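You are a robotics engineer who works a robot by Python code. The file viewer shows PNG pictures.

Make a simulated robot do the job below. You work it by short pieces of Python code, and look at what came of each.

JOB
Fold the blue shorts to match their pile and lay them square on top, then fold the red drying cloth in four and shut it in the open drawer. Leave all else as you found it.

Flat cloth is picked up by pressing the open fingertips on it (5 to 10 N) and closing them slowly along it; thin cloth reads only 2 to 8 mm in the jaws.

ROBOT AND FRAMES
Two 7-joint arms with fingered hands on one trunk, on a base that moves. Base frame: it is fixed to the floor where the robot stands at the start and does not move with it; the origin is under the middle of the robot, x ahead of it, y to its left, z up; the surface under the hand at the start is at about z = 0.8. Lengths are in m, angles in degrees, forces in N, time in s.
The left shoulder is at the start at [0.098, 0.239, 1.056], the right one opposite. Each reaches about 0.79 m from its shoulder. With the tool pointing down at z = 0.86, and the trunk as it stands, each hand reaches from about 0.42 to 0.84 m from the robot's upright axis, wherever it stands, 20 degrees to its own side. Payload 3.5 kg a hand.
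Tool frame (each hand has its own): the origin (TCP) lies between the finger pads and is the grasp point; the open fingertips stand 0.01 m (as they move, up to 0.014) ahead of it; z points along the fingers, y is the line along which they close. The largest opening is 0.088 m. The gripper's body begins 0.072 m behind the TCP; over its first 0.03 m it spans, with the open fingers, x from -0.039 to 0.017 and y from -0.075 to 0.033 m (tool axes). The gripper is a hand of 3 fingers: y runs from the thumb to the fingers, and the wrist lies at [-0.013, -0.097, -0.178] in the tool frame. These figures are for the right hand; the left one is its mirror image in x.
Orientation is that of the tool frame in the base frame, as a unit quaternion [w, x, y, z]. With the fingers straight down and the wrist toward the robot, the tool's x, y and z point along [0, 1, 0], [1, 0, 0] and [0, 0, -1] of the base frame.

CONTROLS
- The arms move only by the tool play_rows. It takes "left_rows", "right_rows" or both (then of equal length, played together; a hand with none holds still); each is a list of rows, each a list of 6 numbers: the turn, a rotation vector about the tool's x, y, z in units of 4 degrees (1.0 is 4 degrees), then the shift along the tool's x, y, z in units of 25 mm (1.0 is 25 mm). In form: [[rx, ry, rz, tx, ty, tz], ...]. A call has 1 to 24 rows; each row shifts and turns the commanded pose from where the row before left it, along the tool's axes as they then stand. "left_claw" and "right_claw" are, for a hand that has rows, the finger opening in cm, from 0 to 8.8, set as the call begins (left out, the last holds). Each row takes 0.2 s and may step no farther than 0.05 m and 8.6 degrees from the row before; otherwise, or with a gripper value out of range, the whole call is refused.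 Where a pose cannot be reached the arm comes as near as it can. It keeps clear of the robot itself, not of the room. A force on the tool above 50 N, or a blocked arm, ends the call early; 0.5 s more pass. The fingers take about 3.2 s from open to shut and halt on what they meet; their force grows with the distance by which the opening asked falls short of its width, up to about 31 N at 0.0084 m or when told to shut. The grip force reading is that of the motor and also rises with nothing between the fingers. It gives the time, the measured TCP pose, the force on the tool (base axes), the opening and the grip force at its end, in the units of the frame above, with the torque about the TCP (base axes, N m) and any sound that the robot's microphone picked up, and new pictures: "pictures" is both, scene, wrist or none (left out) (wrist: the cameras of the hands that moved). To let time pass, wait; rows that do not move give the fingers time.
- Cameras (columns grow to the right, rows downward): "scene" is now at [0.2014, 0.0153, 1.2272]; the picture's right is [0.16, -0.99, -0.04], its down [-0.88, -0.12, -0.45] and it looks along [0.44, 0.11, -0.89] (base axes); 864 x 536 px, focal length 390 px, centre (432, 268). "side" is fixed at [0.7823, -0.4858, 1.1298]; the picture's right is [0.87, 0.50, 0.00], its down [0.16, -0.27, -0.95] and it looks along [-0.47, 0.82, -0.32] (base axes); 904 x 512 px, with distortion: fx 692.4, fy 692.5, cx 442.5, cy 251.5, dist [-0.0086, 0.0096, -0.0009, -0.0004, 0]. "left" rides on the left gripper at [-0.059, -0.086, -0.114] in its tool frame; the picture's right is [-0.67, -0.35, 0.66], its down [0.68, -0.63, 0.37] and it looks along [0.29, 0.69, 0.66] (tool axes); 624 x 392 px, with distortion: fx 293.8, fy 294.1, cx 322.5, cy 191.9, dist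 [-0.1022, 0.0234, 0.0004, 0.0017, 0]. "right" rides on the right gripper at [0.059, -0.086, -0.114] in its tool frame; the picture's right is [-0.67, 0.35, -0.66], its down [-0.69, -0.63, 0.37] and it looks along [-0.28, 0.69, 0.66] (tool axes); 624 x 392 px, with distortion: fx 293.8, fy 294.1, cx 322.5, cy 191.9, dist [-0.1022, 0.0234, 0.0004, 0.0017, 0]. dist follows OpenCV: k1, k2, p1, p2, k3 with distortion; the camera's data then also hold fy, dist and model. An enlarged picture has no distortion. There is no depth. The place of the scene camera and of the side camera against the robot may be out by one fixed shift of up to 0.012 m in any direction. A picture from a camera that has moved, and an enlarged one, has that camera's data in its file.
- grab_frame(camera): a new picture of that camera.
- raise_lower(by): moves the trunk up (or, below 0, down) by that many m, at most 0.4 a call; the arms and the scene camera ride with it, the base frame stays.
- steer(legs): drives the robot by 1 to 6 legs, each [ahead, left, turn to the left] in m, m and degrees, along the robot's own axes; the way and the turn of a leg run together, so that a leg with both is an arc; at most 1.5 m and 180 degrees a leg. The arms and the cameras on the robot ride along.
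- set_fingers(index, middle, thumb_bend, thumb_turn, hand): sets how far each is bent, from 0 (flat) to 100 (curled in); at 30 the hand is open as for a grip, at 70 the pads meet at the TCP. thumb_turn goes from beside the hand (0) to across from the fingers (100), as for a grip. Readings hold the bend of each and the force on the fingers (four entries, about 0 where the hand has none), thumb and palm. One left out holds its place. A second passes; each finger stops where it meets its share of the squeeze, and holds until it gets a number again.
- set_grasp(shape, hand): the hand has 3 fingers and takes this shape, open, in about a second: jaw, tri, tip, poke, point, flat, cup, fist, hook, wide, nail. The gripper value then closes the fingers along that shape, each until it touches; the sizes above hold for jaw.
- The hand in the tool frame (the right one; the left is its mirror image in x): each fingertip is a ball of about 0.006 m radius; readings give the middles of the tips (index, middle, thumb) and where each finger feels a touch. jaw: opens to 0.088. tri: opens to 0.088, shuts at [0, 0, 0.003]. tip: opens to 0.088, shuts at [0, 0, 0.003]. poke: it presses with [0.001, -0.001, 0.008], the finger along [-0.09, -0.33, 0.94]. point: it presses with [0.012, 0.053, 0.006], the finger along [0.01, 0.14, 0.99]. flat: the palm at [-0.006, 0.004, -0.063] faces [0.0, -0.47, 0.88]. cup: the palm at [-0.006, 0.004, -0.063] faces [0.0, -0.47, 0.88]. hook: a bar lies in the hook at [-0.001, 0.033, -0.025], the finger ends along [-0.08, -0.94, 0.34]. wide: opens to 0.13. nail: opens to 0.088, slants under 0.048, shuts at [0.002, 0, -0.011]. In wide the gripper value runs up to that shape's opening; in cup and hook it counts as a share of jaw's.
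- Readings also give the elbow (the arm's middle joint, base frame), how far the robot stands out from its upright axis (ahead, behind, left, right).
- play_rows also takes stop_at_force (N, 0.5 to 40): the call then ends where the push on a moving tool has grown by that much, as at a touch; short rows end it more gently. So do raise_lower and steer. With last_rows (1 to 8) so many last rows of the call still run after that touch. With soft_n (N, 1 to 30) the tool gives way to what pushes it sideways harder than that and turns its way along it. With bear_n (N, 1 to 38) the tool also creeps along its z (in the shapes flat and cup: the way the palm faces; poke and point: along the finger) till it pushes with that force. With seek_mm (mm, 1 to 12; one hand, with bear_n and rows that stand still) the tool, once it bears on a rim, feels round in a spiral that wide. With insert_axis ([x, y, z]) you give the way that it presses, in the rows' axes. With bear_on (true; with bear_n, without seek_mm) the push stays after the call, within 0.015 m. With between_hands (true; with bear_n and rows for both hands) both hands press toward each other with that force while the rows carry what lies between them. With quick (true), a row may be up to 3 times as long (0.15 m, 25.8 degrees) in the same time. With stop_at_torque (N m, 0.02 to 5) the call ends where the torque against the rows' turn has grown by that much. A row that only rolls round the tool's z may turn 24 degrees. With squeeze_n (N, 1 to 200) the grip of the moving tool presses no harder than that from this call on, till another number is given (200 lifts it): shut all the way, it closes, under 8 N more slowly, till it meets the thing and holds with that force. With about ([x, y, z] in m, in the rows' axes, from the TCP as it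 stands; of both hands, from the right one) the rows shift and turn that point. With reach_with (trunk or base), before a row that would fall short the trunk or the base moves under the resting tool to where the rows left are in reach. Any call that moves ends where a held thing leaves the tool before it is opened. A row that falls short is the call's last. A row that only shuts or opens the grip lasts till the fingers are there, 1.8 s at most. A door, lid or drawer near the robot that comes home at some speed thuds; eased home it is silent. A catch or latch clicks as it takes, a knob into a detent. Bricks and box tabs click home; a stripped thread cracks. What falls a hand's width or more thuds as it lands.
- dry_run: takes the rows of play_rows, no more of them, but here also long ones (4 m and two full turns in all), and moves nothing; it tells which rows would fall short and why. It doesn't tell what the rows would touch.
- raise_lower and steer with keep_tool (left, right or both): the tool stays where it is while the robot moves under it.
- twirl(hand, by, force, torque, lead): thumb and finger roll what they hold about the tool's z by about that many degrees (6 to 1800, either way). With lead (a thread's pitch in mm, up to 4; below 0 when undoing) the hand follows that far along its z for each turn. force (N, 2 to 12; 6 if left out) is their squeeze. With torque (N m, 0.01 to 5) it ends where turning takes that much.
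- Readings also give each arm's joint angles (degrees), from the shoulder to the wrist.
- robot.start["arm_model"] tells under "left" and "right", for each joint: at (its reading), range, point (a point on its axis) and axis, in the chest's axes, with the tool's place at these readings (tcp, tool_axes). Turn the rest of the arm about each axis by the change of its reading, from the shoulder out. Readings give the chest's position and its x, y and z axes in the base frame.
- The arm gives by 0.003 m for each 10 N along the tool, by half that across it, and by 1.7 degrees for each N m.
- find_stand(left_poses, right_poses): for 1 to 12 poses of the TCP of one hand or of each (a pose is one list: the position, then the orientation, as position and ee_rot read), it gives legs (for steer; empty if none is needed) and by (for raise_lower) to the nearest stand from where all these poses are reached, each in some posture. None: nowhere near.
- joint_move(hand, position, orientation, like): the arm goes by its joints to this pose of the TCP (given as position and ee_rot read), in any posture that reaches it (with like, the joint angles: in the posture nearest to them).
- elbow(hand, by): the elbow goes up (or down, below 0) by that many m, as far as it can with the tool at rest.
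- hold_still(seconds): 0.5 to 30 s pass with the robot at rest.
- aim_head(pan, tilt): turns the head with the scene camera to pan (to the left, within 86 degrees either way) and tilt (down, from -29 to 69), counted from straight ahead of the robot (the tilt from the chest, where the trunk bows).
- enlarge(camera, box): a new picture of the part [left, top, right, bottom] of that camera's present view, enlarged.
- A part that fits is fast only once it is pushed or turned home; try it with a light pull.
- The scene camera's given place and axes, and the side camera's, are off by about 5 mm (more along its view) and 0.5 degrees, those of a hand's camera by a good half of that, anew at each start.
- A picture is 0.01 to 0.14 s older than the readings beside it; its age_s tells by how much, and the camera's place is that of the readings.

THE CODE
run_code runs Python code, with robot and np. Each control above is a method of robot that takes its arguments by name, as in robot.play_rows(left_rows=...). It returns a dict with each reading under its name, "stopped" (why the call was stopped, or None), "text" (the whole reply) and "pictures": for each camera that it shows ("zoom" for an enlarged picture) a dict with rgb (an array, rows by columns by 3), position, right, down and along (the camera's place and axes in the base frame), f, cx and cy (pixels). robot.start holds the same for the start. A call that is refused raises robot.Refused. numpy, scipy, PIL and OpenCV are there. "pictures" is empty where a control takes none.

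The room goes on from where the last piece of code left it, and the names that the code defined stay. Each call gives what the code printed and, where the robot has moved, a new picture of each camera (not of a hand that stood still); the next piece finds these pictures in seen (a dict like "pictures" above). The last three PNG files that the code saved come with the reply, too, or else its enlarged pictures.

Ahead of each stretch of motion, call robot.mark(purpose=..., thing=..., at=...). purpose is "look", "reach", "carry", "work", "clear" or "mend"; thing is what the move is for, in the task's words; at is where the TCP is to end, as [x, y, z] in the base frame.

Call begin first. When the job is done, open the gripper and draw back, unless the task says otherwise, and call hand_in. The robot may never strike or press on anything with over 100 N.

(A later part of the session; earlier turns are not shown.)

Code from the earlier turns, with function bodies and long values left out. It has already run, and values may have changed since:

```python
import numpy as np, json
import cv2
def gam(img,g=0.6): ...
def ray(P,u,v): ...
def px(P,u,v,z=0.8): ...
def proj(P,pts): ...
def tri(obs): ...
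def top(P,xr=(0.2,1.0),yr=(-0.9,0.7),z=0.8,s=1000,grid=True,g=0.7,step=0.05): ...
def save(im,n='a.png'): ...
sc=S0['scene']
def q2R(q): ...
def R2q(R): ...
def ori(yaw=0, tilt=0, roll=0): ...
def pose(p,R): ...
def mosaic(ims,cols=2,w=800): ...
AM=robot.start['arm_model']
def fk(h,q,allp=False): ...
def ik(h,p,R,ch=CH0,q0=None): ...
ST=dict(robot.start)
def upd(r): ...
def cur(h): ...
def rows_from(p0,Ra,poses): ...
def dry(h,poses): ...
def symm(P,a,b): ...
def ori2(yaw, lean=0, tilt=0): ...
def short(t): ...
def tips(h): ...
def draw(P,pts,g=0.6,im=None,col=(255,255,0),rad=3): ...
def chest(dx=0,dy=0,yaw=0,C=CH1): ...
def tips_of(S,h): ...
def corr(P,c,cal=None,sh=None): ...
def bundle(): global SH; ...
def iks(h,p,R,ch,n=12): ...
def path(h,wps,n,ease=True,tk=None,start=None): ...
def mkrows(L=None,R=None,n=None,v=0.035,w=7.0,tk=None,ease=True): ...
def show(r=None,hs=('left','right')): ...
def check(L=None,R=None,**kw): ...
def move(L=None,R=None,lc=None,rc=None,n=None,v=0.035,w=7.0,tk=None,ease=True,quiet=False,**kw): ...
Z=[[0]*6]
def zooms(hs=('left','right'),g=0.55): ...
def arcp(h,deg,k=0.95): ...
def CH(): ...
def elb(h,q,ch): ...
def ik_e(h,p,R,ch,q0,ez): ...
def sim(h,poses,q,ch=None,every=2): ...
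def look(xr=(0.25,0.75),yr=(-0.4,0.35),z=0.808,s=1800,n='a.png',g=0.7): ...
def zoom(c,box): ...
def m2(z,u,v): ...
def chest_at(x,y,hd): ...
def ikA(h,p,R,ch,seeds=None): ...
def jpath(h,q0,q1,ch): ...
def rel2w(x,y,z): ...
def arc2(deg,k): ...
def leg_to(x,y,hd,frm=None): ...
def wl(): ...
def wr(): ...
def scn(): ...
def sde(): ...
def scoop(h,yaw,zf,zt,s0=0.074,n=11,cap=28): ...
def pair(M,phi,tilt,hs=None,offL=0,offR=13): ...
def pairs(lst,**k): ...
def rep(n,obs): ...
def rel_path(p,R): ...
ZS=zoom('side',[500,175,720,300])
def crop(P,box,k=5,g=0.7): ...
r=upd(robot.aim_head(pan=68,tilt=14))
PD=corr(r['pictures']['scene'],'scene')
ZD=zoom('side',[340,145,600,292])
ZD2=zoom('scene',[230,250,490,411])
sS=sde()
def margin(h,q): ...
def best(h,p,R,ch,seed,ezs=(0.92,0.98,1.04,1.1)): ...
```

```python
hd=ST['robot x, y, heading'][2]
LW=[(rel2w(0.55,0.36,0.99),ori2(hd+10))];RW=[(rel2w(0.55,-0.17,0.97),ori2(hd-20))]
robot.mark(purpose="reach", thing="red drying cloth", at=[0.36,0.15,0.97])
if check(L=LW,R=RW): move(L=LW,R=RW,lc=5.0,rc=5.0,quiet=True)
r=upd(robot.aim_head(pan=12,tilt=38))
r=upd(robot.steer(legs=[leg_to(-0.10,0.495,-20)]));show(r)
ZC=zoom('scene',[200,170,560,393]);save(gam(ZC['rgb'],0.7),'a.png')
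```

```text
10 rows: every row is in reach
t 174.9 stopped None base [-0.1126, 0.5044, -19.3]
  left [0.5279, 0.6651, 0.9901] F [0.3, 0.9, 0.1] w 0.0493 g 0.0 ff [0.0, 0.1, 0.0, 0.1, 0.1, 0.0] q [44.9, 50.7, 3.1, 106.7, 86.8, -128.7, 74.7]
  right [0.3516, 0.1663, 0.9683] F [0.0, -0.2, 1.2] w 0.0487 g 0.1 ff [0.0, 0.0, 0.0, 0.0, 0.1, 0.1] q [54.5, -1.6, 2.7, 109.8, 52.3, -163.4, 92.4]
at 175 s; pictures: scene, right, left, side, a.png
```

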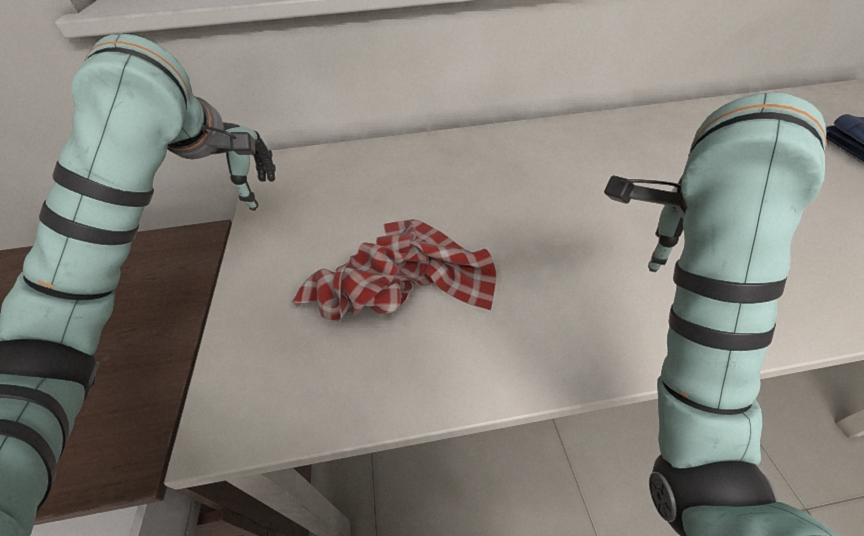

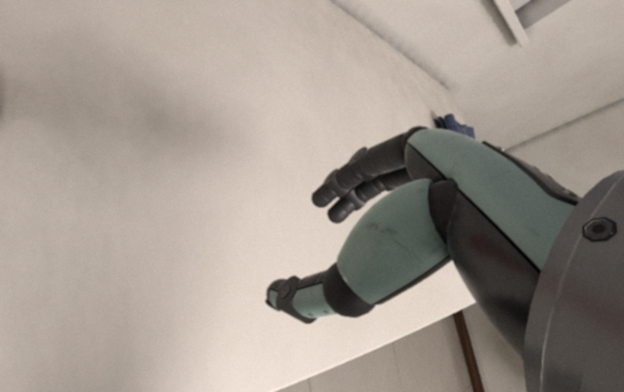

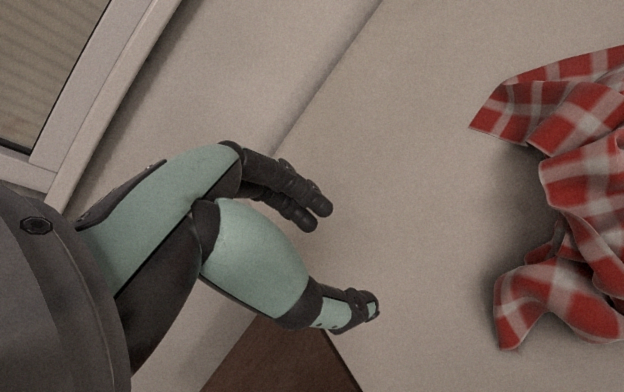

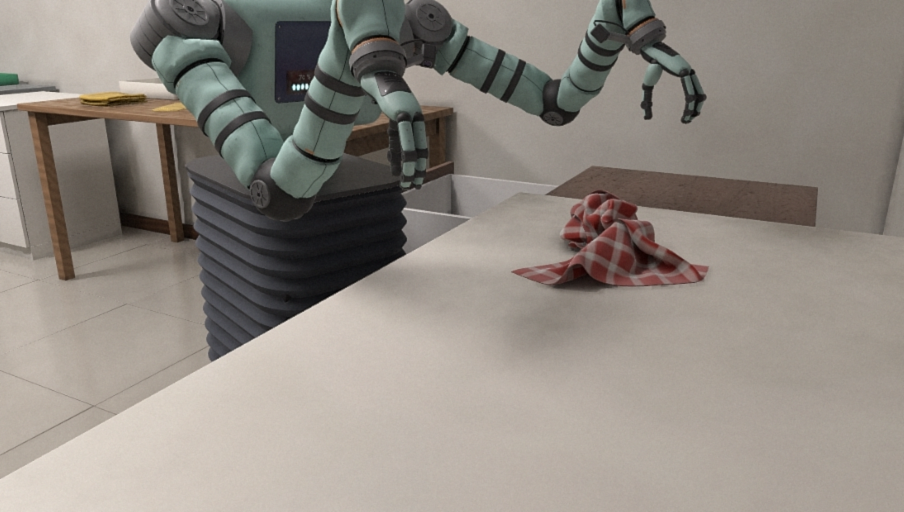

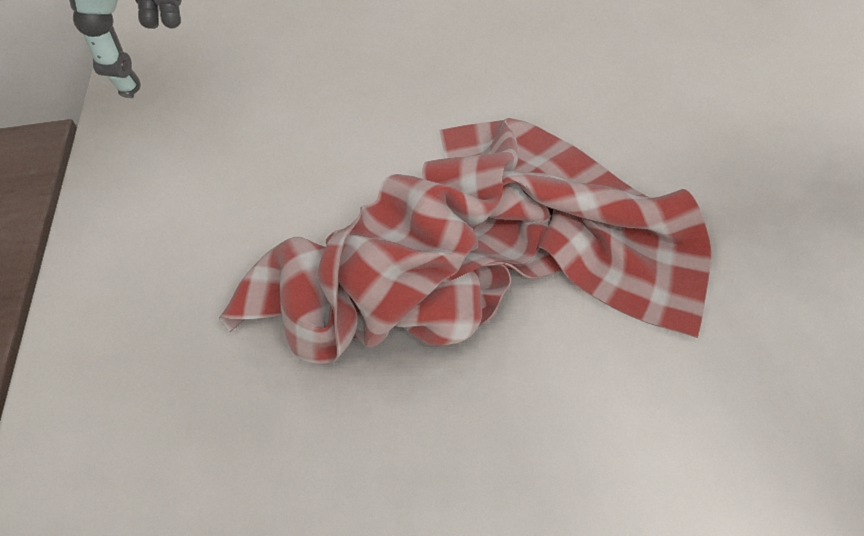

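```python
ZB=zoom('left',[440,30,624,170]);ZB2=zoom('scene',[370,205,510,320])
save(np.hstack([gam(ZB['rgb'],0.55),cv2.resize(gam(ZB2['rgb'],0.7),(int(864*392/536),392))]),'a.png')
save(np.hstack([top(ZB,xr=(0.56,0.68),yr=(0.42,0.55),z=0.802,s=5000,step=0.02,g=0.55)[:599,:649],top(ZC,xr=(0.38,0.5),yr=(0.29,0.42),z=0.802,s=5000,step=0.02)[:599,:649]]),'b.png')
print(ST['left_elbow'],ST['right_elbow'],px(ZC,697,337,0.801),px(ZC,442,130,0.801))
```

```text
Traceback (most recent call last):
  File "code73", line 3, in <module>
    save(np.hstack([gam(ZB['rgb'],0.55),cv2.resize(gam(ZB2['rgb'],0.7),(int(864*392/536),392))]),'a.png')
         ~~~~~~~~~^^^^^^^^^^^^^^^^^^^^^^^^^^^^^^^^^^^^^^^^^^^^^^^^^^^^^^^^^^^^^^^^^^^^^^^^^^^^^^
ValueError: all the input array dimensions except for the concatenation axis must match exactly, but along dimension 0, the array at index 0 has size 388 and the array at index 1 has size 392
at 175 s; pictures: 364_zoom.png, 365_zoom.png
```

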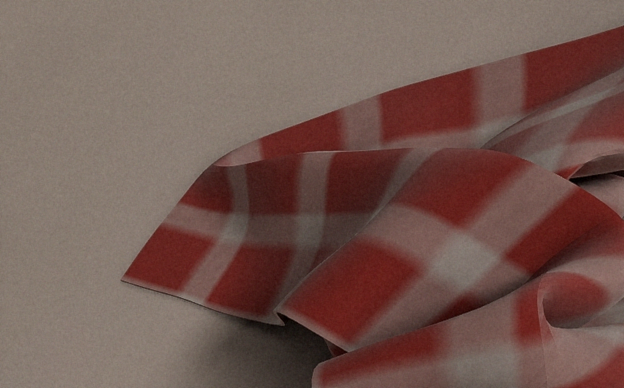

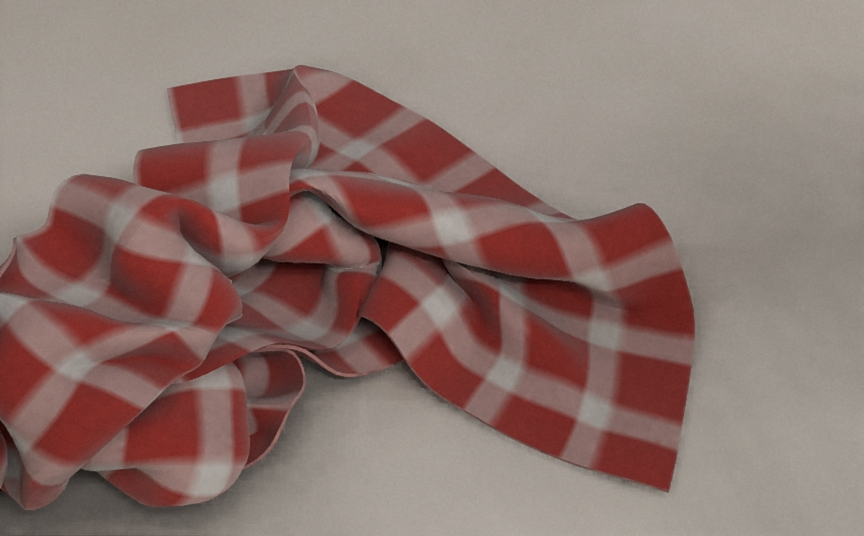

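```python
save(np.hstack([top(ZB,xr=(0.56,0.68),yr=(0.42,0.55),z=0.802,s=5000,step=0.02,g=0.55)[:599,:649],top(ZC,xr=(0.38,0.5),yr=(0.29,0.42),z=0.802,s=5000,step=0.02)[:599,:649]]),'b.png')
print(ST['left_elbow'],ST['right_elbow'],px(ZC,697,337,0.801),px(ZC,442,130,0.801))
print('B',tri([(ZB,122,281),(ZB2,168,89),(ZS,858,376)]),'fold tip',tri([(ZB,277,318),(ZB2,136,152)]))
print('A',tri([(ZB2,669,491),(ZS,47,398)]))
```

```text
[0.271, 0.842, 0.982] [0.103, 0.229, 0.912] [0.40785631 0.35048147 0.801     ] [0.64320061 0.50987516 0.801     ]
B (array([0.64272717, 0.51209333, 0.80099991]), [np.float64(0.0012648324038028538), np.float64(0.0007018096059391302), np.float64(0.0011611885820876238)]) fold tip (array([0.55583265, 0.52111569, 0.84837813]), [np.float64(2.217852364982947e-05), np.float64(2.217852364987873e-05)])
A (array([0.40714766, 0.34973266, 0.80109709]), [np.float64(0.000329502248862968), np.float64(0.0003295022488628957)])
at 175 s; pictures: b.png
```

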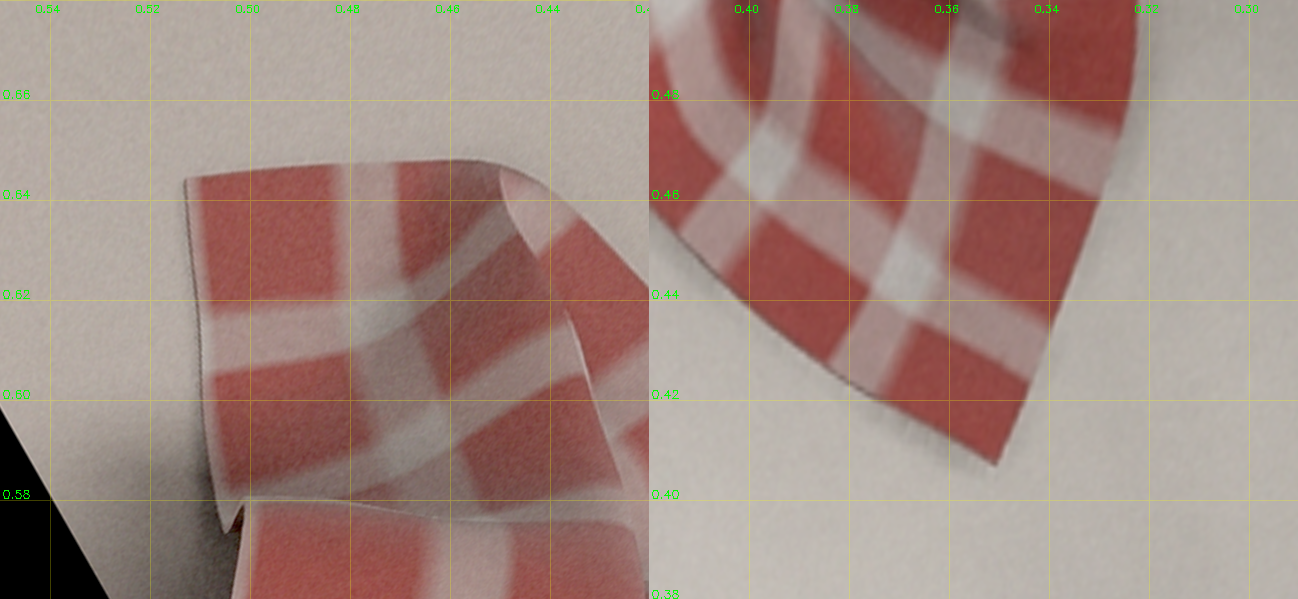

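```python
def tcp_for(thumb,yaw,half=0.0285): return np.array([thumb[0]+half*np.cos(np.radians(yaw)),thumb[1]+half*np.sin(np.radians(yaw))])
for yw in (-68,-78):
    a=tcp_for([0.433,0.366],yw);print(a)
    check(R=[([*a,0.87],ori2(yw)),([*a,0.81],ori2(yw))])
    print(best('right',[*a,0.812],ori2(yw),CH(),[73,-3,-46,54,57,-134,150]))
b=tcp_for([0.614,0.492],5);check(L=[([*b,0.90],ori2(5)),([*b,0.81],ori2(5))])
```

```text
[0.44367629 0.33957526]
12 rows: every row is in reach
(np.float64(19.148903285102378), array([  72.78475788,   -3.85109671,  -43.14763017,   52.22846008,
         52.08554373, -130.56539394,  145.30385796]))
[0.43892548 0.33812279]
12 rows: every row is in reach
(np.float64(12.269871859009923), array([  72.33094645,  -10.73012814,  -30.09770929,   45.14566077,
         41.28222103, -134.88199286,  150.26685959]))
13 rows: every row is in reach
at 175 s; pictures: scene, side
```

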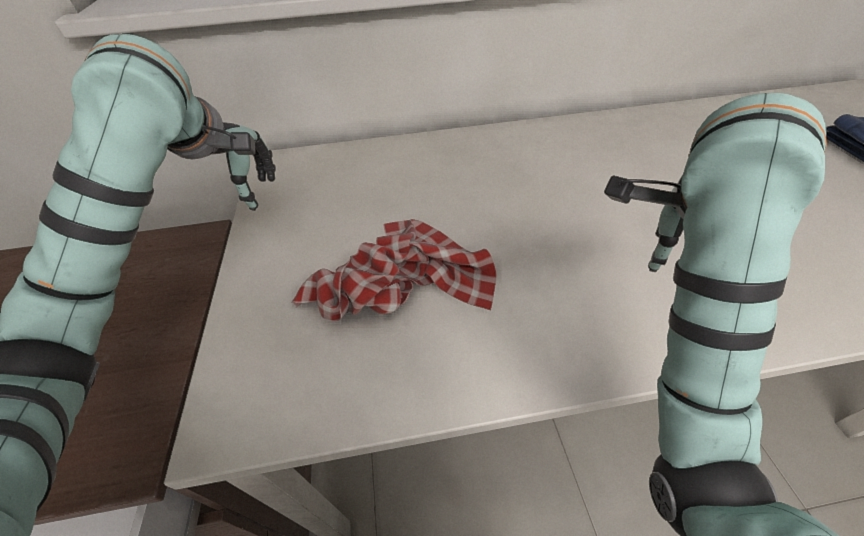

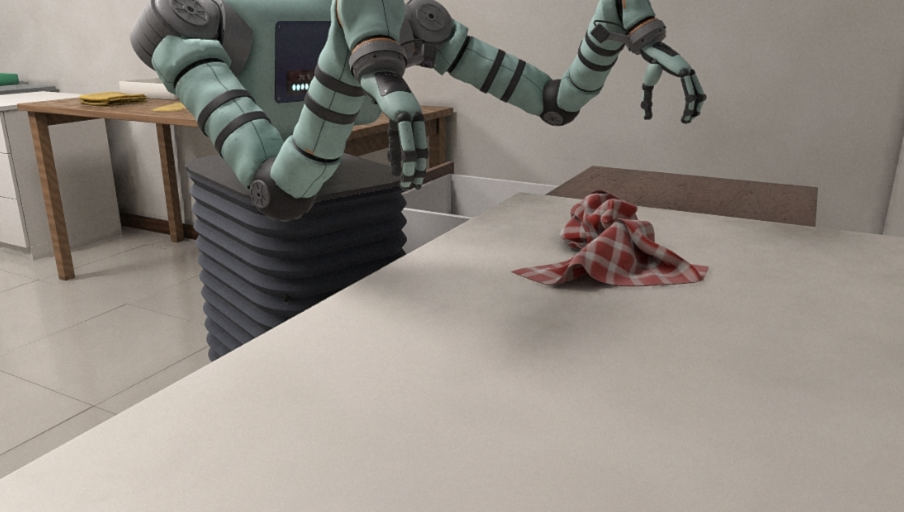

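```python
RA=ori2(-76,0,1);a=tcp_for([0.433,0.366],-76)
robot.mark(purpose="reach", thing="red drying cloth", at=[float(a[0]),float(a[1]),0.81])
r=move(R=[([a[0]-0.01,a[1]-0.02,0.89],RA),([*a,0.85],RA),([*a,0.816],RA)],rc=4.5,quiet=True)
r=upd(robot.play_rows(right_rows=Z*7,bear_n=6));show(r,['right']);print(tips('right'),r['right_elbow'])
zooms(['right'])
```

```text
t 179.6 stopped None base [-0.1126, 0.5043, -19.3]
  right [0.4403, 0.3394, 0.8116] F [1.2, -1.2, 6.6] w 0.0444 g 0.1 ff [0.0, 0.0, 0.1, 0.0, 0.1, 0.0] q [75.8, -4.4, -46.2, 48.4, 60.3, -135.9, 157.5]
  * right joints allow a turn about the tool's z of: [10.0, -170.0]
[[0.45179324 0.31316195 0.80935498]
 [0.43859813 0.31069437 0.80934163]
 [0.4330468  0.36764667 0.80902968]] [0.159, 0.276, 0.993]
at 180 s; pictures: scene, right, side, z.png
```

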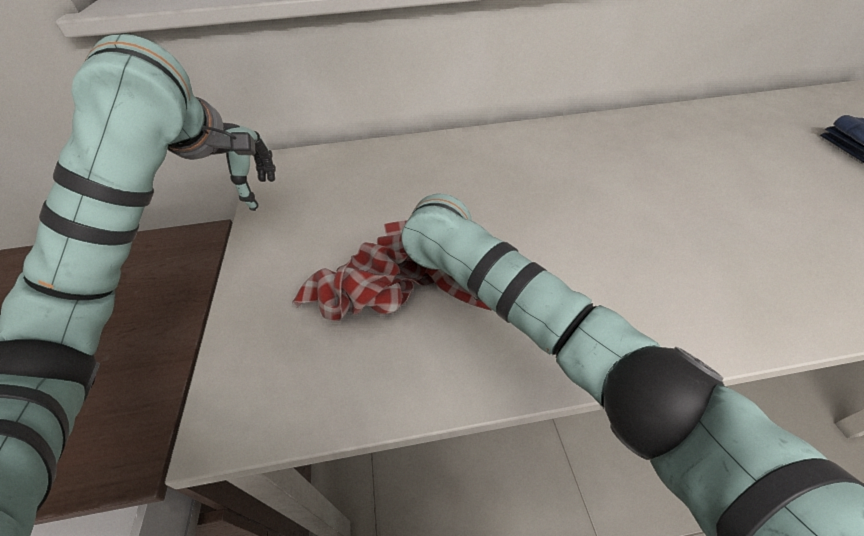

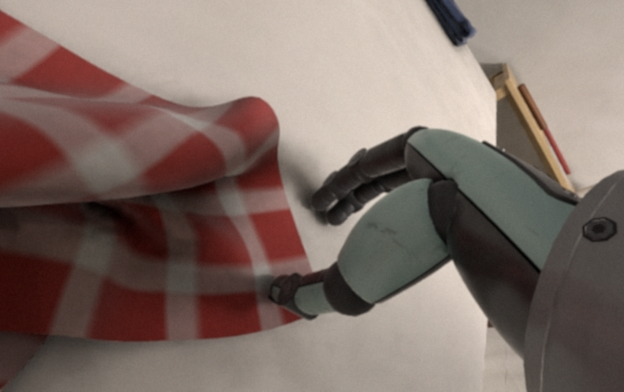

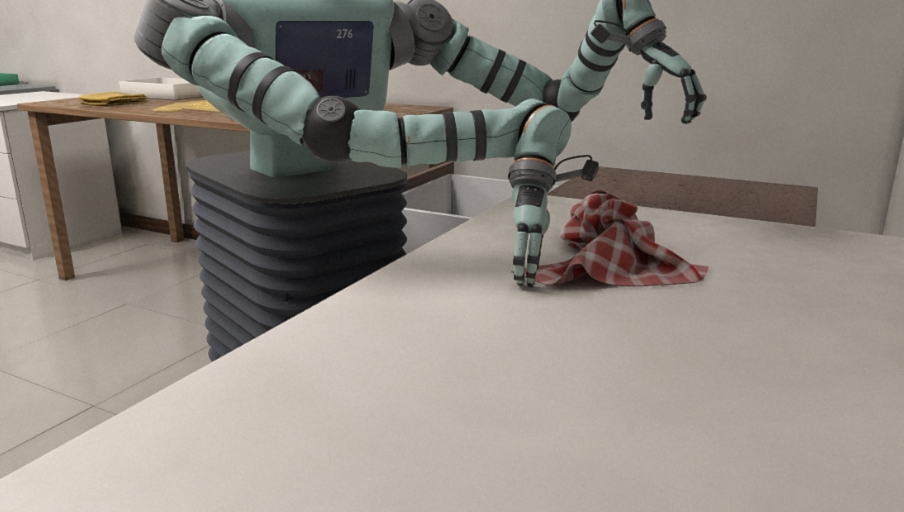

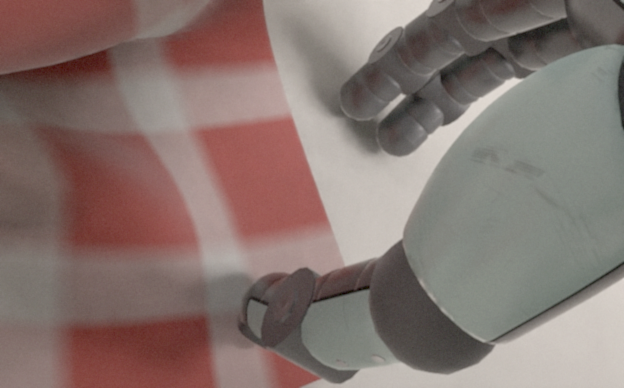

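```python
def pinch_rows(n=8):
    return [[0.33,0,0,0,-0.1,0.025]]*2+[[0.15,0,0,0,-0.1,0.008]]*3+[[0,0,0,0,-0.1,0]]*(n-5)+Z*4
r=upd(robot.play_rows(right_rows=pinch_rows(),right_claw=0,bear_n=6));show(r,['right']);print(r['right_fingertips'],tips('right'))
p,_=cur('right')
robot.mark(purpose="work", thing="red drying cloth", at=[0.425,0.335,0.87])
r=move(R=[(p+[0,0,0.025],ori2(-72)),([0.425,0.335,0.87],ori2(-25))],v=0.02);print(r['right_fingertips'])
zooms(['right'])
```

```text
t 182.5 stopped None base [-0.1126, 0.5043, -19.3]
  right [0.4358, 0.3588, 0.8097] F [0.0, -0.6, 1.0] w 0.0 g 31.0 ff [0.0, 0.0, 0.0, 0.0, 0.0, 0.0] q [75.4, -5.7, -43.9, 48.8, 61.9, -136.2, 158.2]
  * right joints allow a turn about the tool's z of: [10.0, -170.0]
[[0.0051, -0.0019, 0.0019], [-0.0079, -0.0077, -0.0008], [-0.0023, 0.012, -0.0036]] [[0.44026613 0.36197472 0.80790978]
 [0.42629613 0.36431703 0.81095656]
 [0.43650055 0.34641507 0.81259358]]
t 185.7 stopped None base [-0.1126, 0.5043, -19.3]
  right [0.4247, 0.3349, 0.8699] F [-0.3, 0.0, 1.4] w 0.0 g 2.4 ff [0.1, 0.0, 0.0, 0.1, 0.0, 0.0] q [72.3, 19.5, -53.8, 88.7, 64.7, -116.1, 111.8]
  * right joints allow a turn about the tool's z of: [50.0, -130.0]
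[[0.009, 0.0018, 0.0006], [-0.0083, -0.0017, -0.0011], [-0.0001, 0.0062, 0.0001]]
at 186 s; pictures: scene, right, side, z.png
```

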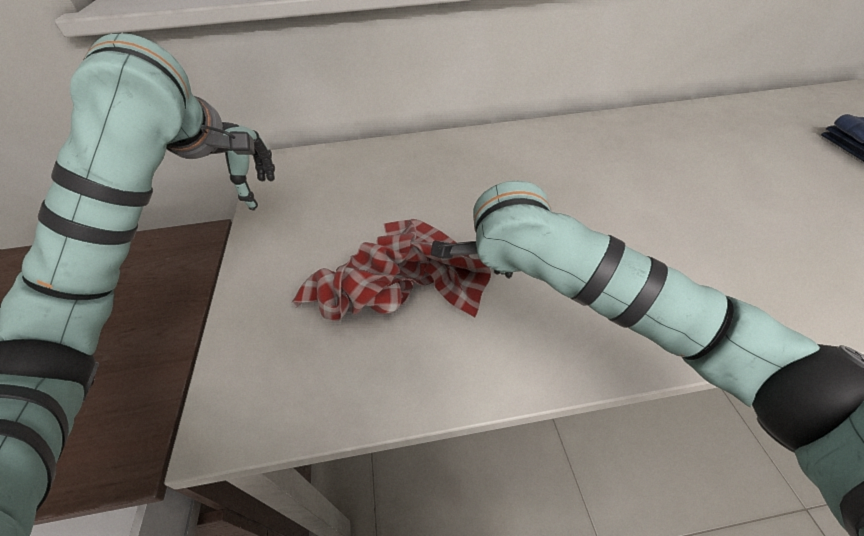

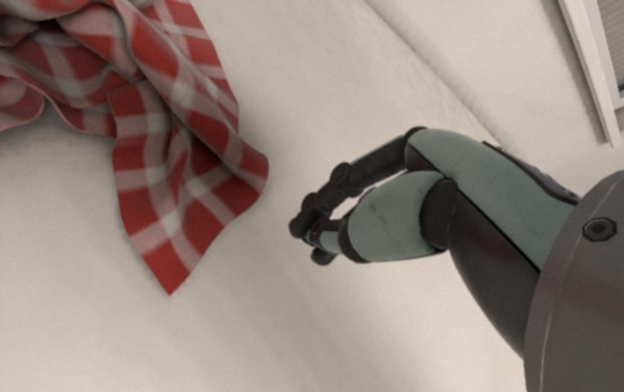

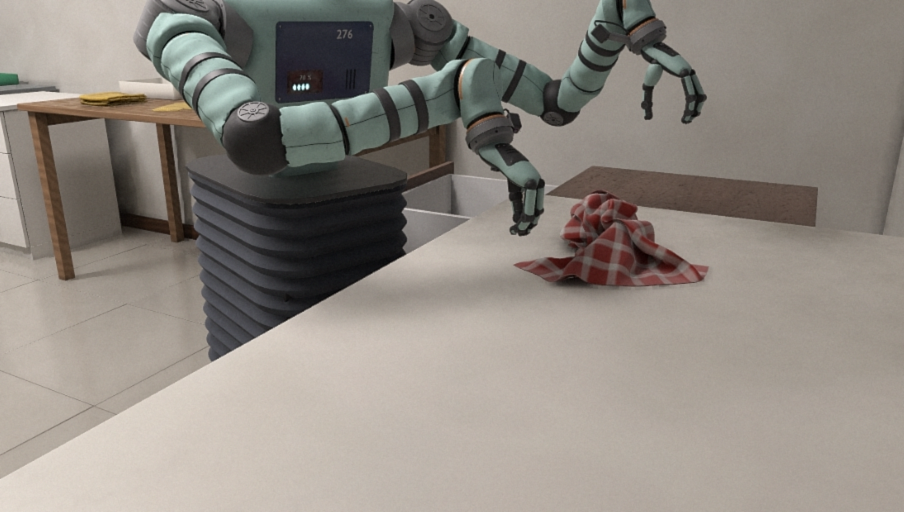

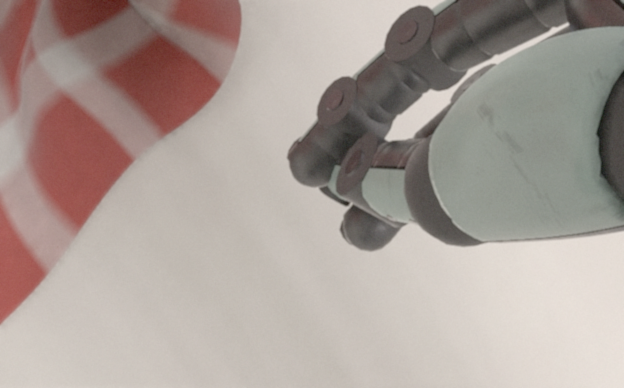

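```python
Wz=zoom('right',[90,80,330,310]);Sz=zoom('scene',[420,240,540,330])
save(np.hstack([top(Wz,xr=(0.37,0.52),yr=(0.3,0.46),z=0.802,s=4500,step=0.02)[:674,:719],top(Sz,xr=(0.37,0.52),yr=(0.3,0.46),z=0.802,s=4500,step=0.02)[:674,:719]]),'a.png')
save(gam(zoom('side',[500,225,640,305])['rgb']),'b.png')
```

```text
at 186 s; pictures: a.png, b.png
```

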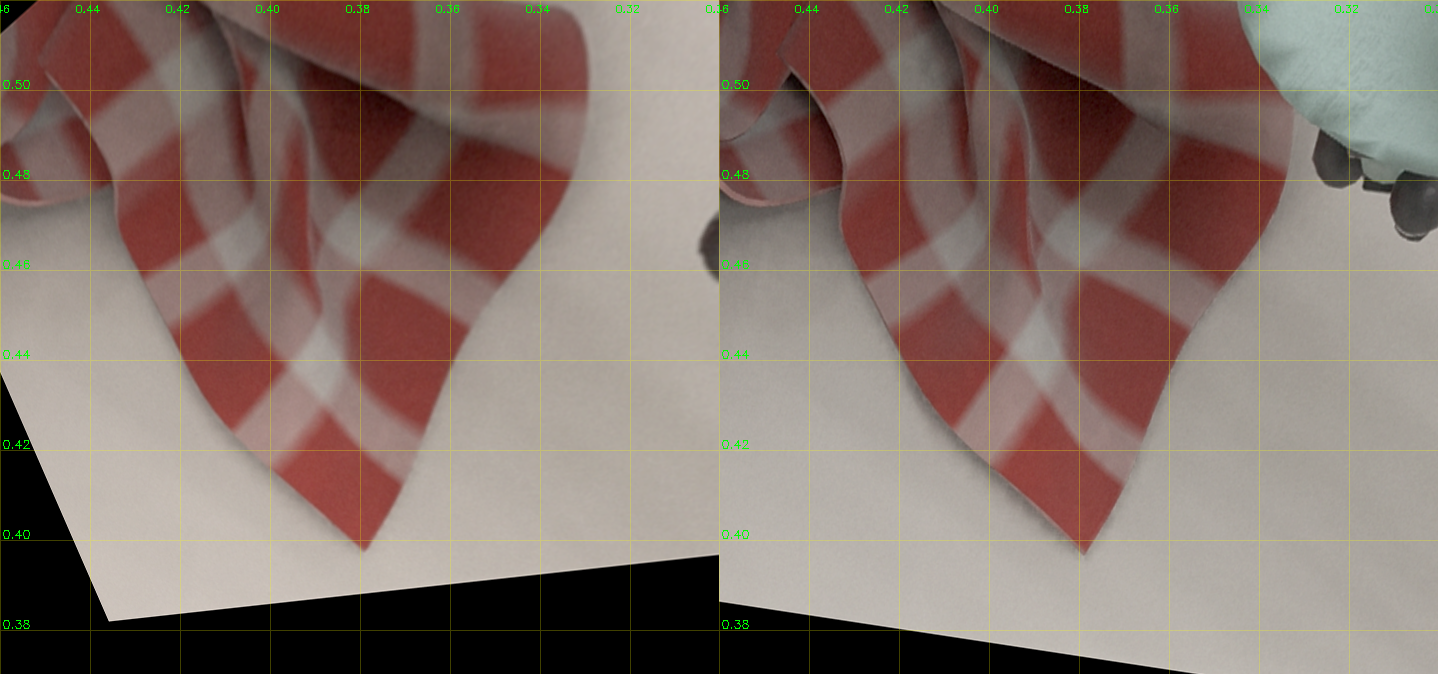

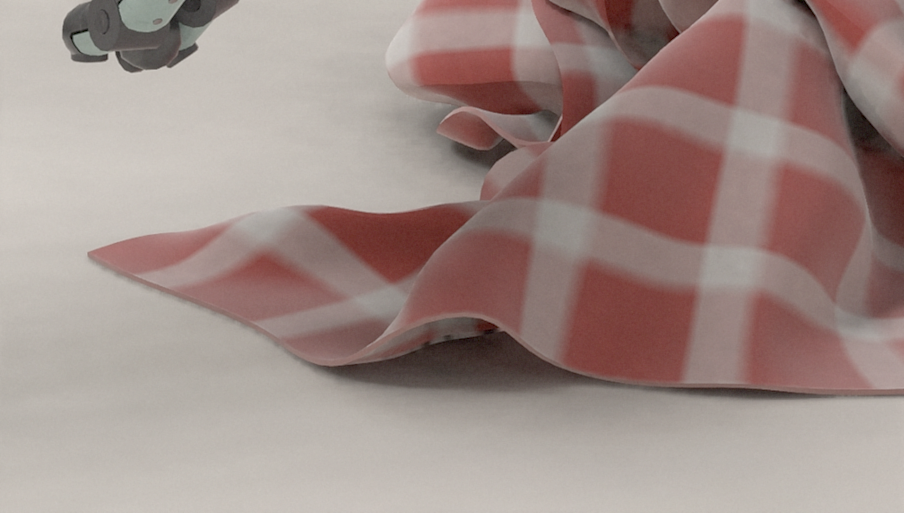

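```python
RA=ori2(-76,0,0);a=np.array([0.436,0.3865])
robot.mark(purpose="mend", thing="red drying cloth", at=[0.436,0.3865,0.81])
r=move(R=[([*a,0.85],RA),([*a,0.817],RA)],rc=3.0,quiet=True,tk=[0,2,3])
r=upd(robot.play_rows(right_rows=Z*8,bear_n=8));show(r,['right']);print(tips('right'))
zooms(['right'])
```

```text
t 191.5 stopped None base [-0.1126, 0.5043, -19.3]
  right [0.4364, 0.3867, 0.8112] F [0.3, -1.2, 7.1] w 0.0316 g 0.0 ff [0.0, 0.0, 0.0, 0.1, 0.0, 0.0] q [87.5, -6.0, -68.3, 41.2, 82.3, -126.6, 163.5]
  * right joints allow a turn about the tool's z of: [0.0, -170.0]
[[0.44601643 0.36757067 0.80806901]
 [0.43227919 0.36356617 0.80811703]
 [0.43108756 0.40804557 0.8097458 ]]
at 192 s; pictures: scene, right, side, z.png
```

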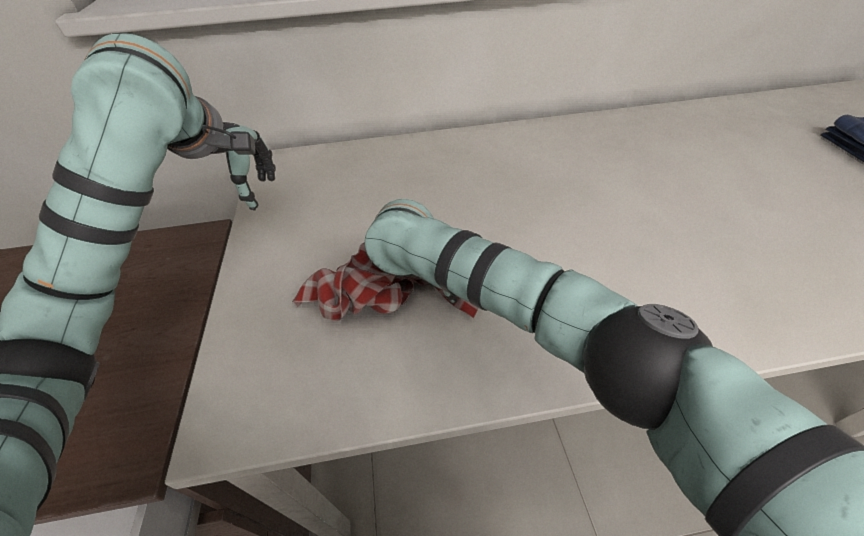

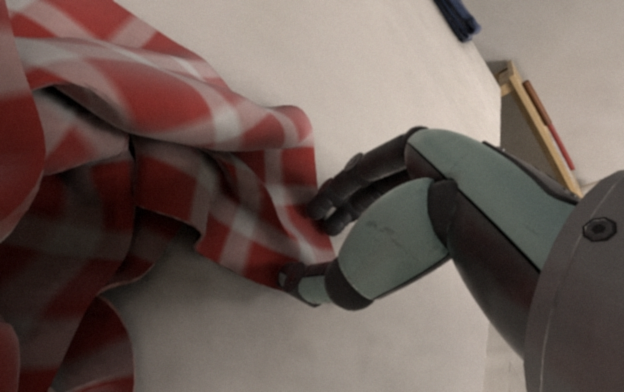

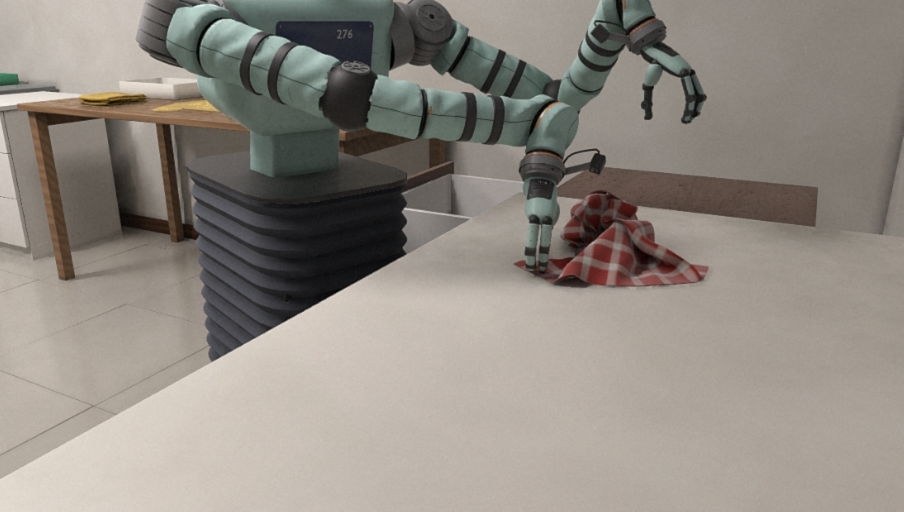

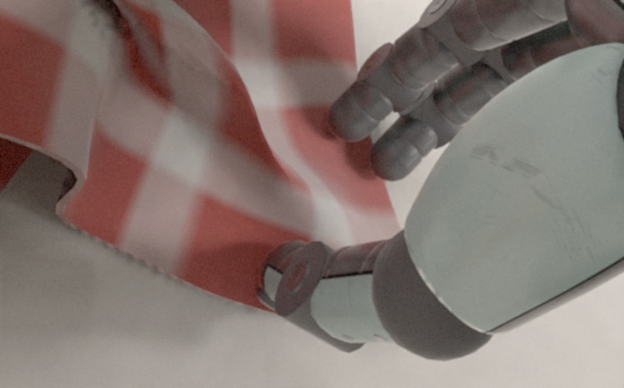

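```python
r=upd(robot.play_rows(right_rows=Z*12,right_claw=0,bear_n=7,squeeze_n=7));show(r,['right']);print(r['right_fingertips'],r['right_bend'])
zooms(['right'])
```

```text
t 196.1 stopped None base [-0.1126, 0.5043, -19.3]
  right [0.4364, 0.3865, 0.8121] F [-0.1, -2.1, 5.8] w 0.0 g 6.8 ff [0.1, 0.0, 0.0, 0.0, 0.1, 0.0] q [87.5, -5.9, -68.1, 41.3, 82.5, -126.8, 163.5]
  * right joints allow a turn about the tool's z of: [0.0, -170.0]
[[0.0038, 0.0008, 0.0033], [-0.0106, -0.0001, 0.0046], [0.0003, -0.0111, 0.0038]] [71.0, 71.0, 68.0, 100.0]
at 196 s; pictures: scene, right, side, z.png
```

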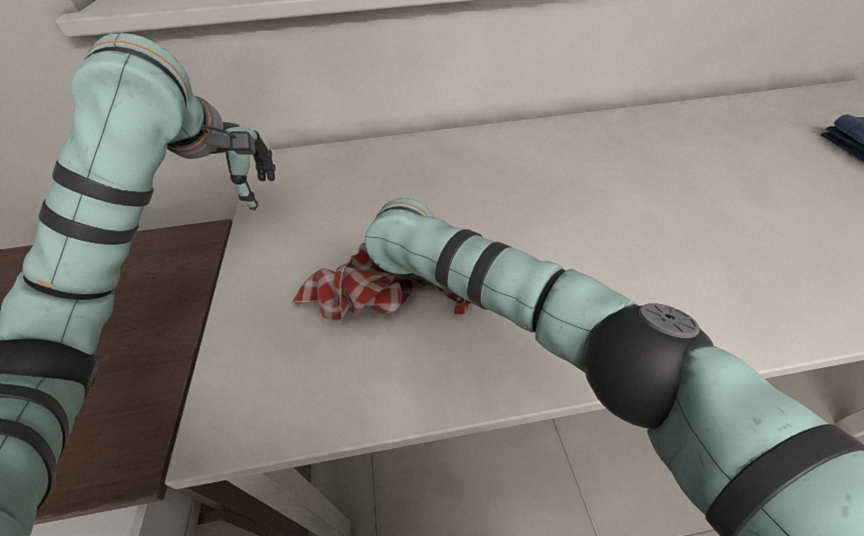

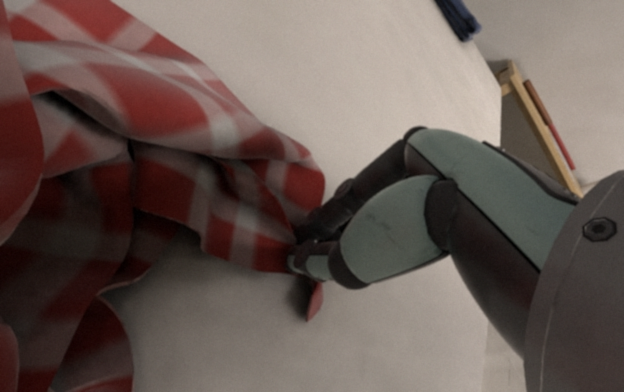

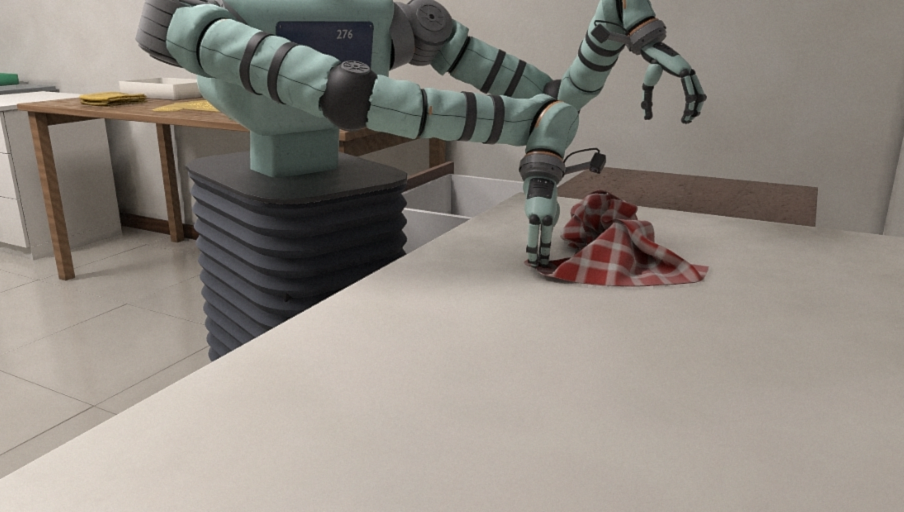

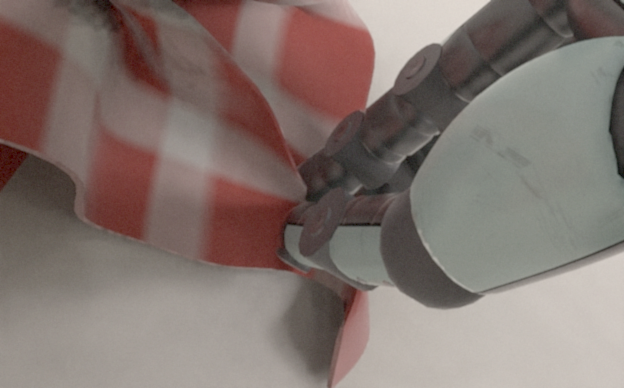

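```python
p,_=cur('right')
RB=ori2(-5,0,0);b=np.array([0.620,0.4925])
RW=[(p+[0,0,0.025],ori2(-72)),([0.43,0.365,0.86],ori2(-30)),([0.43,0.345,0.87],ori2(5))]
LW=[([0.56,0.63,0.98],ori2(-8)),([0.615,0.53,0.93],RB),([b[0]+0.004,b[1],0.85],RB)]
tk=[0,1,2.5,4]
if check(L=LW,R=RW,tk=tk):
    robot.mark(purpose="reach", thing="red drying cloth", at=[0.624,0.4925,0.85])
    r=move(L=LW,R=RW,tk=tk,lc=3.0);print(r['right_fingertips'],tips('left'))
    zooms()
```

```text
20 rows: every row is in reach
t 201.1 stopped None base [-0.1126, 0.5043, -19.3]
  left [0.6246, 0.4923, 0.8503] F [0.2, 0.0, 1.2] w 0.0302 g 0.0 ff [0.1, 0.0, 0.0, 0.0, 0.0, 0.1] q [62.1, 28.0, -21.6, 64.8, 46.4, -90.7, 64.4]
  right [0.4294, 0.3443, 0.8669] F [-0.4, -1.4, -0.1] w 0.0 g 6.5 ff [0.1, 0.1, 0.0, 0.0, 0.0, 0.0] q [83.8, 32.4, -71.7, 90.8, 69.7, -77.0, 80.0]
  * left joints allow a turn about the tool's z of: [70.0, -50.0]
  * right joints allow a turn about the tool's z of: [80.0, -100.0]
[[0.0038, 0.0008, 0.0033], [-0.0091, -0.0003, 0.0043], [0.0006, -0.0102, 0.0038]] [[0.64508009 0.48565057 0.84694129]
 [0.64700685 0.49933345 0.84743757]
 [0.60315333 0.49391482 0.84846079]]
at 201 s; pictures: scene, right, left, side, z.png
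```

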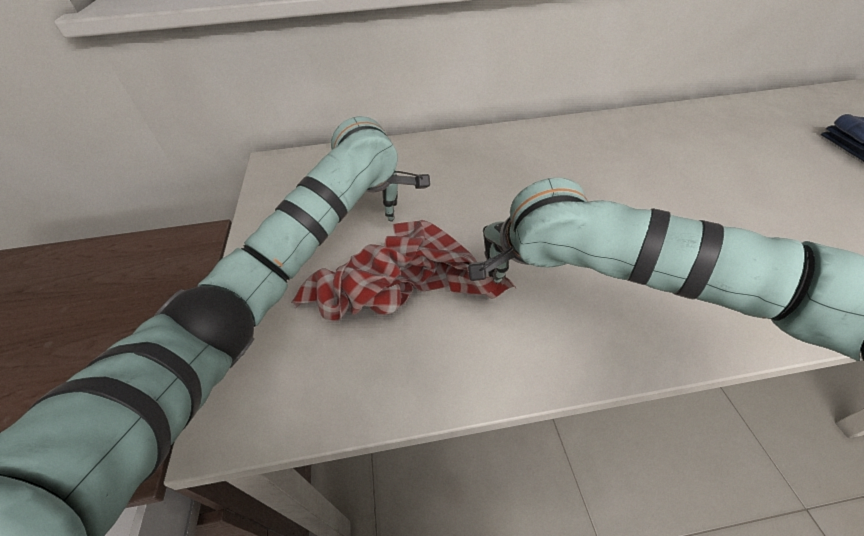

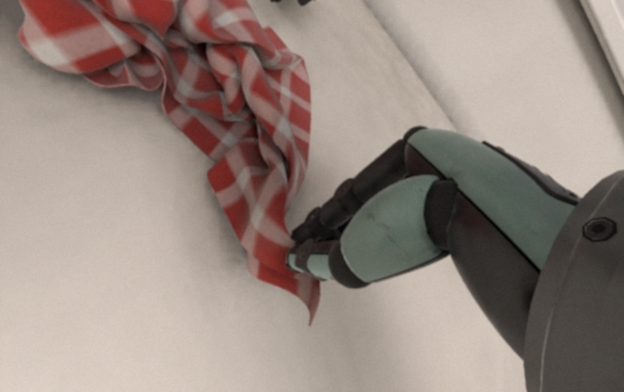

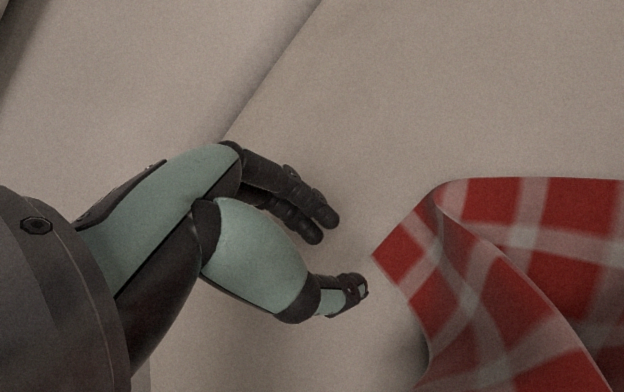

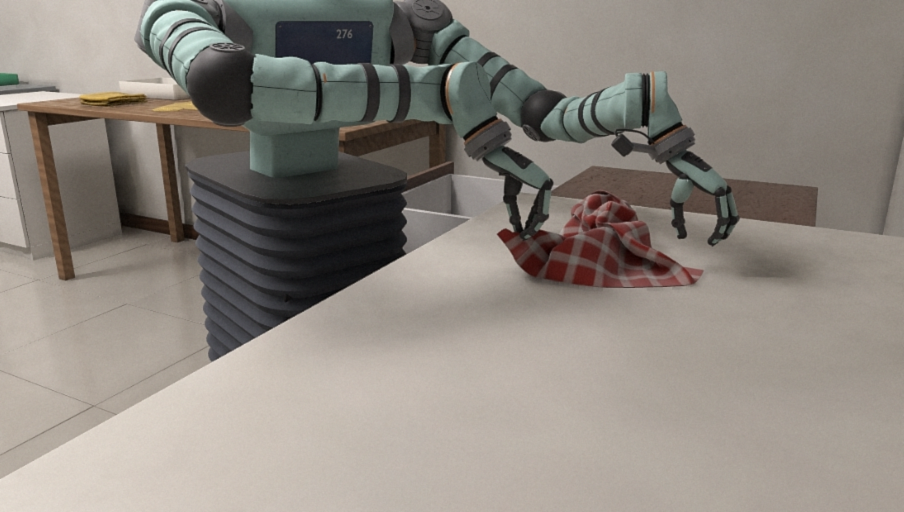

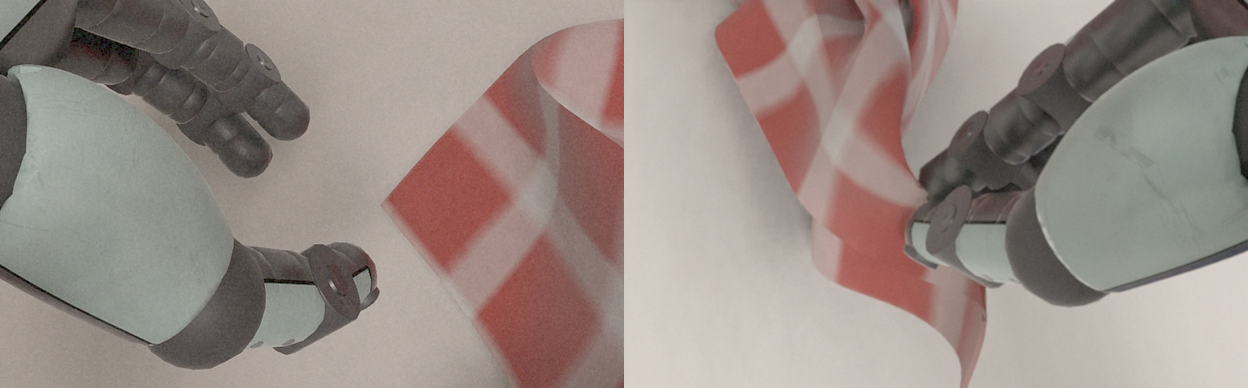

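```python
Wz=zoom('left',[340,160,560,392])
save(top(Wz,xr=(0.55,0.68),yr=(0.4,0.54),z=0.802,s=5000,step=0.02,g=0.55),'a.png')
print(px(wl(),371,256,0.801),px(scn(),393,224,0.801),px(sde(),704,269,0.801))
```

```text
[0.63927837 0.49327736 0.801     ] [0.64016038 0.49268791 0.801     ] [0.63759812 0.49702993 0.801     ]
at 201 s; pictures: a.png
```

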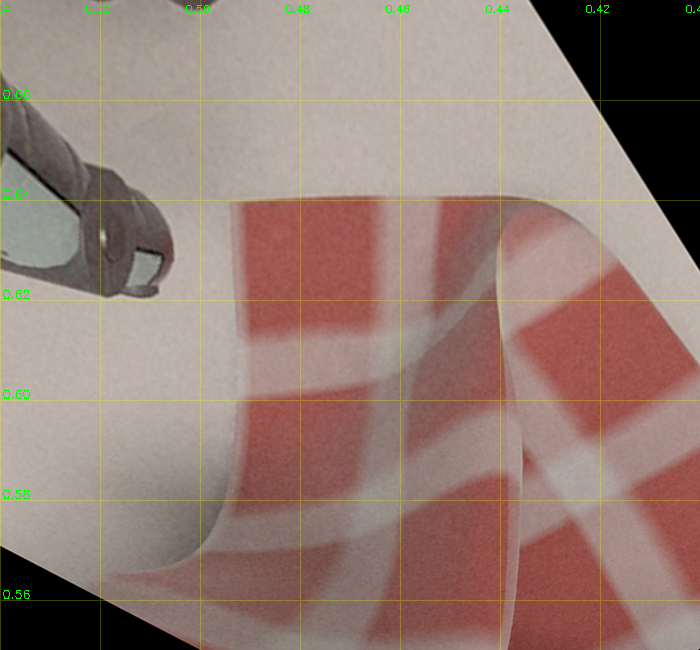

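```python
b=np.array([0.613,0.474])
robot.mark(purpose="reach", thing="red drying cloth", at=[0.613,0.474,0.811])
r=move(L=[([b[0]+0.003,b[1],0.832],RB),([*b,0.817],RB)],n=5,quiet=True)
r=upd(robot.play_rows(left_rows=Z*8,bear_n=8));show(r,['left']);print(tips('left'))
r=upd(robot.play_rows(left_rows=Z*12,left_claw=0,bear_n=7,squeeze_n=7));show(r,['left']);print(r['left_fingertips'],r['left_bend'])
p,_=cur('left')
r=move(L=[(p+[0,0,0.045],RB)],n=5);print(r['left_fingertips'])
zooms()
```

```text
t 204.5 stopped None base [-0.1126, 0.5044, -19.3]
  left [0.6128, 0.4741, 0.8109] F [0.9, 0.4, 8.6] w 0.0294 g 0.0 ff [0.0, 0.0, 0.1, 0.0, 0.0, 0.0] q [60.1, 25.0, -24.3, 62.6, 41.5, -85.3, 65.6]
  * left joints allow a turn about the tool's z of: [70.0, -50.0]
[[0.63329874 0.46744974 0.80765874]
 [0.63522267 0.48113275 0.80816245]
 [0.59195362 0.47666576 0.80804077]]
t 208.6 stopped None base [-0.1126, 0.5043, -19.3]
  left [0.6122, 0.4737, 0.8109] F [-0.5, 0.4, 6.7] w 0.0 g 6.8 ff [0.1, 0.1, 0.0, 0.0, 0.0, 0.0] q [60.1, 25.0, -24.2, 62.6, 41.6, -85.4, 65.6]
  * left joints allow a turn about the tool's z of: [70.0, -50.0]
[[-0.0054, 0.0041, 0.0038], [0.0099, 0.0041, 0.0026], [0.0007, -0.0076, 0.0032]] [70.0, 71.0, 69.0, 100.0]
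t 210.1 stopped None base [-0.1126, 0.5043, -19.3]
  left [0.6124, 0.4743, 0.8523] F [1.3, 0.8, -1.7] w 0.0 g 7.5 ff [0.0, 0.0, 0.0, 0.0, 0.0, 0.1] q [61.9, 25.7, -21.2, 66.8, 45.1, -93.6, 67.1]
  * left joints allow a turn about the tool's z of: [70.0, -50.0]
[[-0.0054, 0.0041, 0.0038], [0.0088, 0.0025, 0.003], [0.0003, -0.007, 0.0019]]
at 210 s; pictures: scene, left, side, z.png
```

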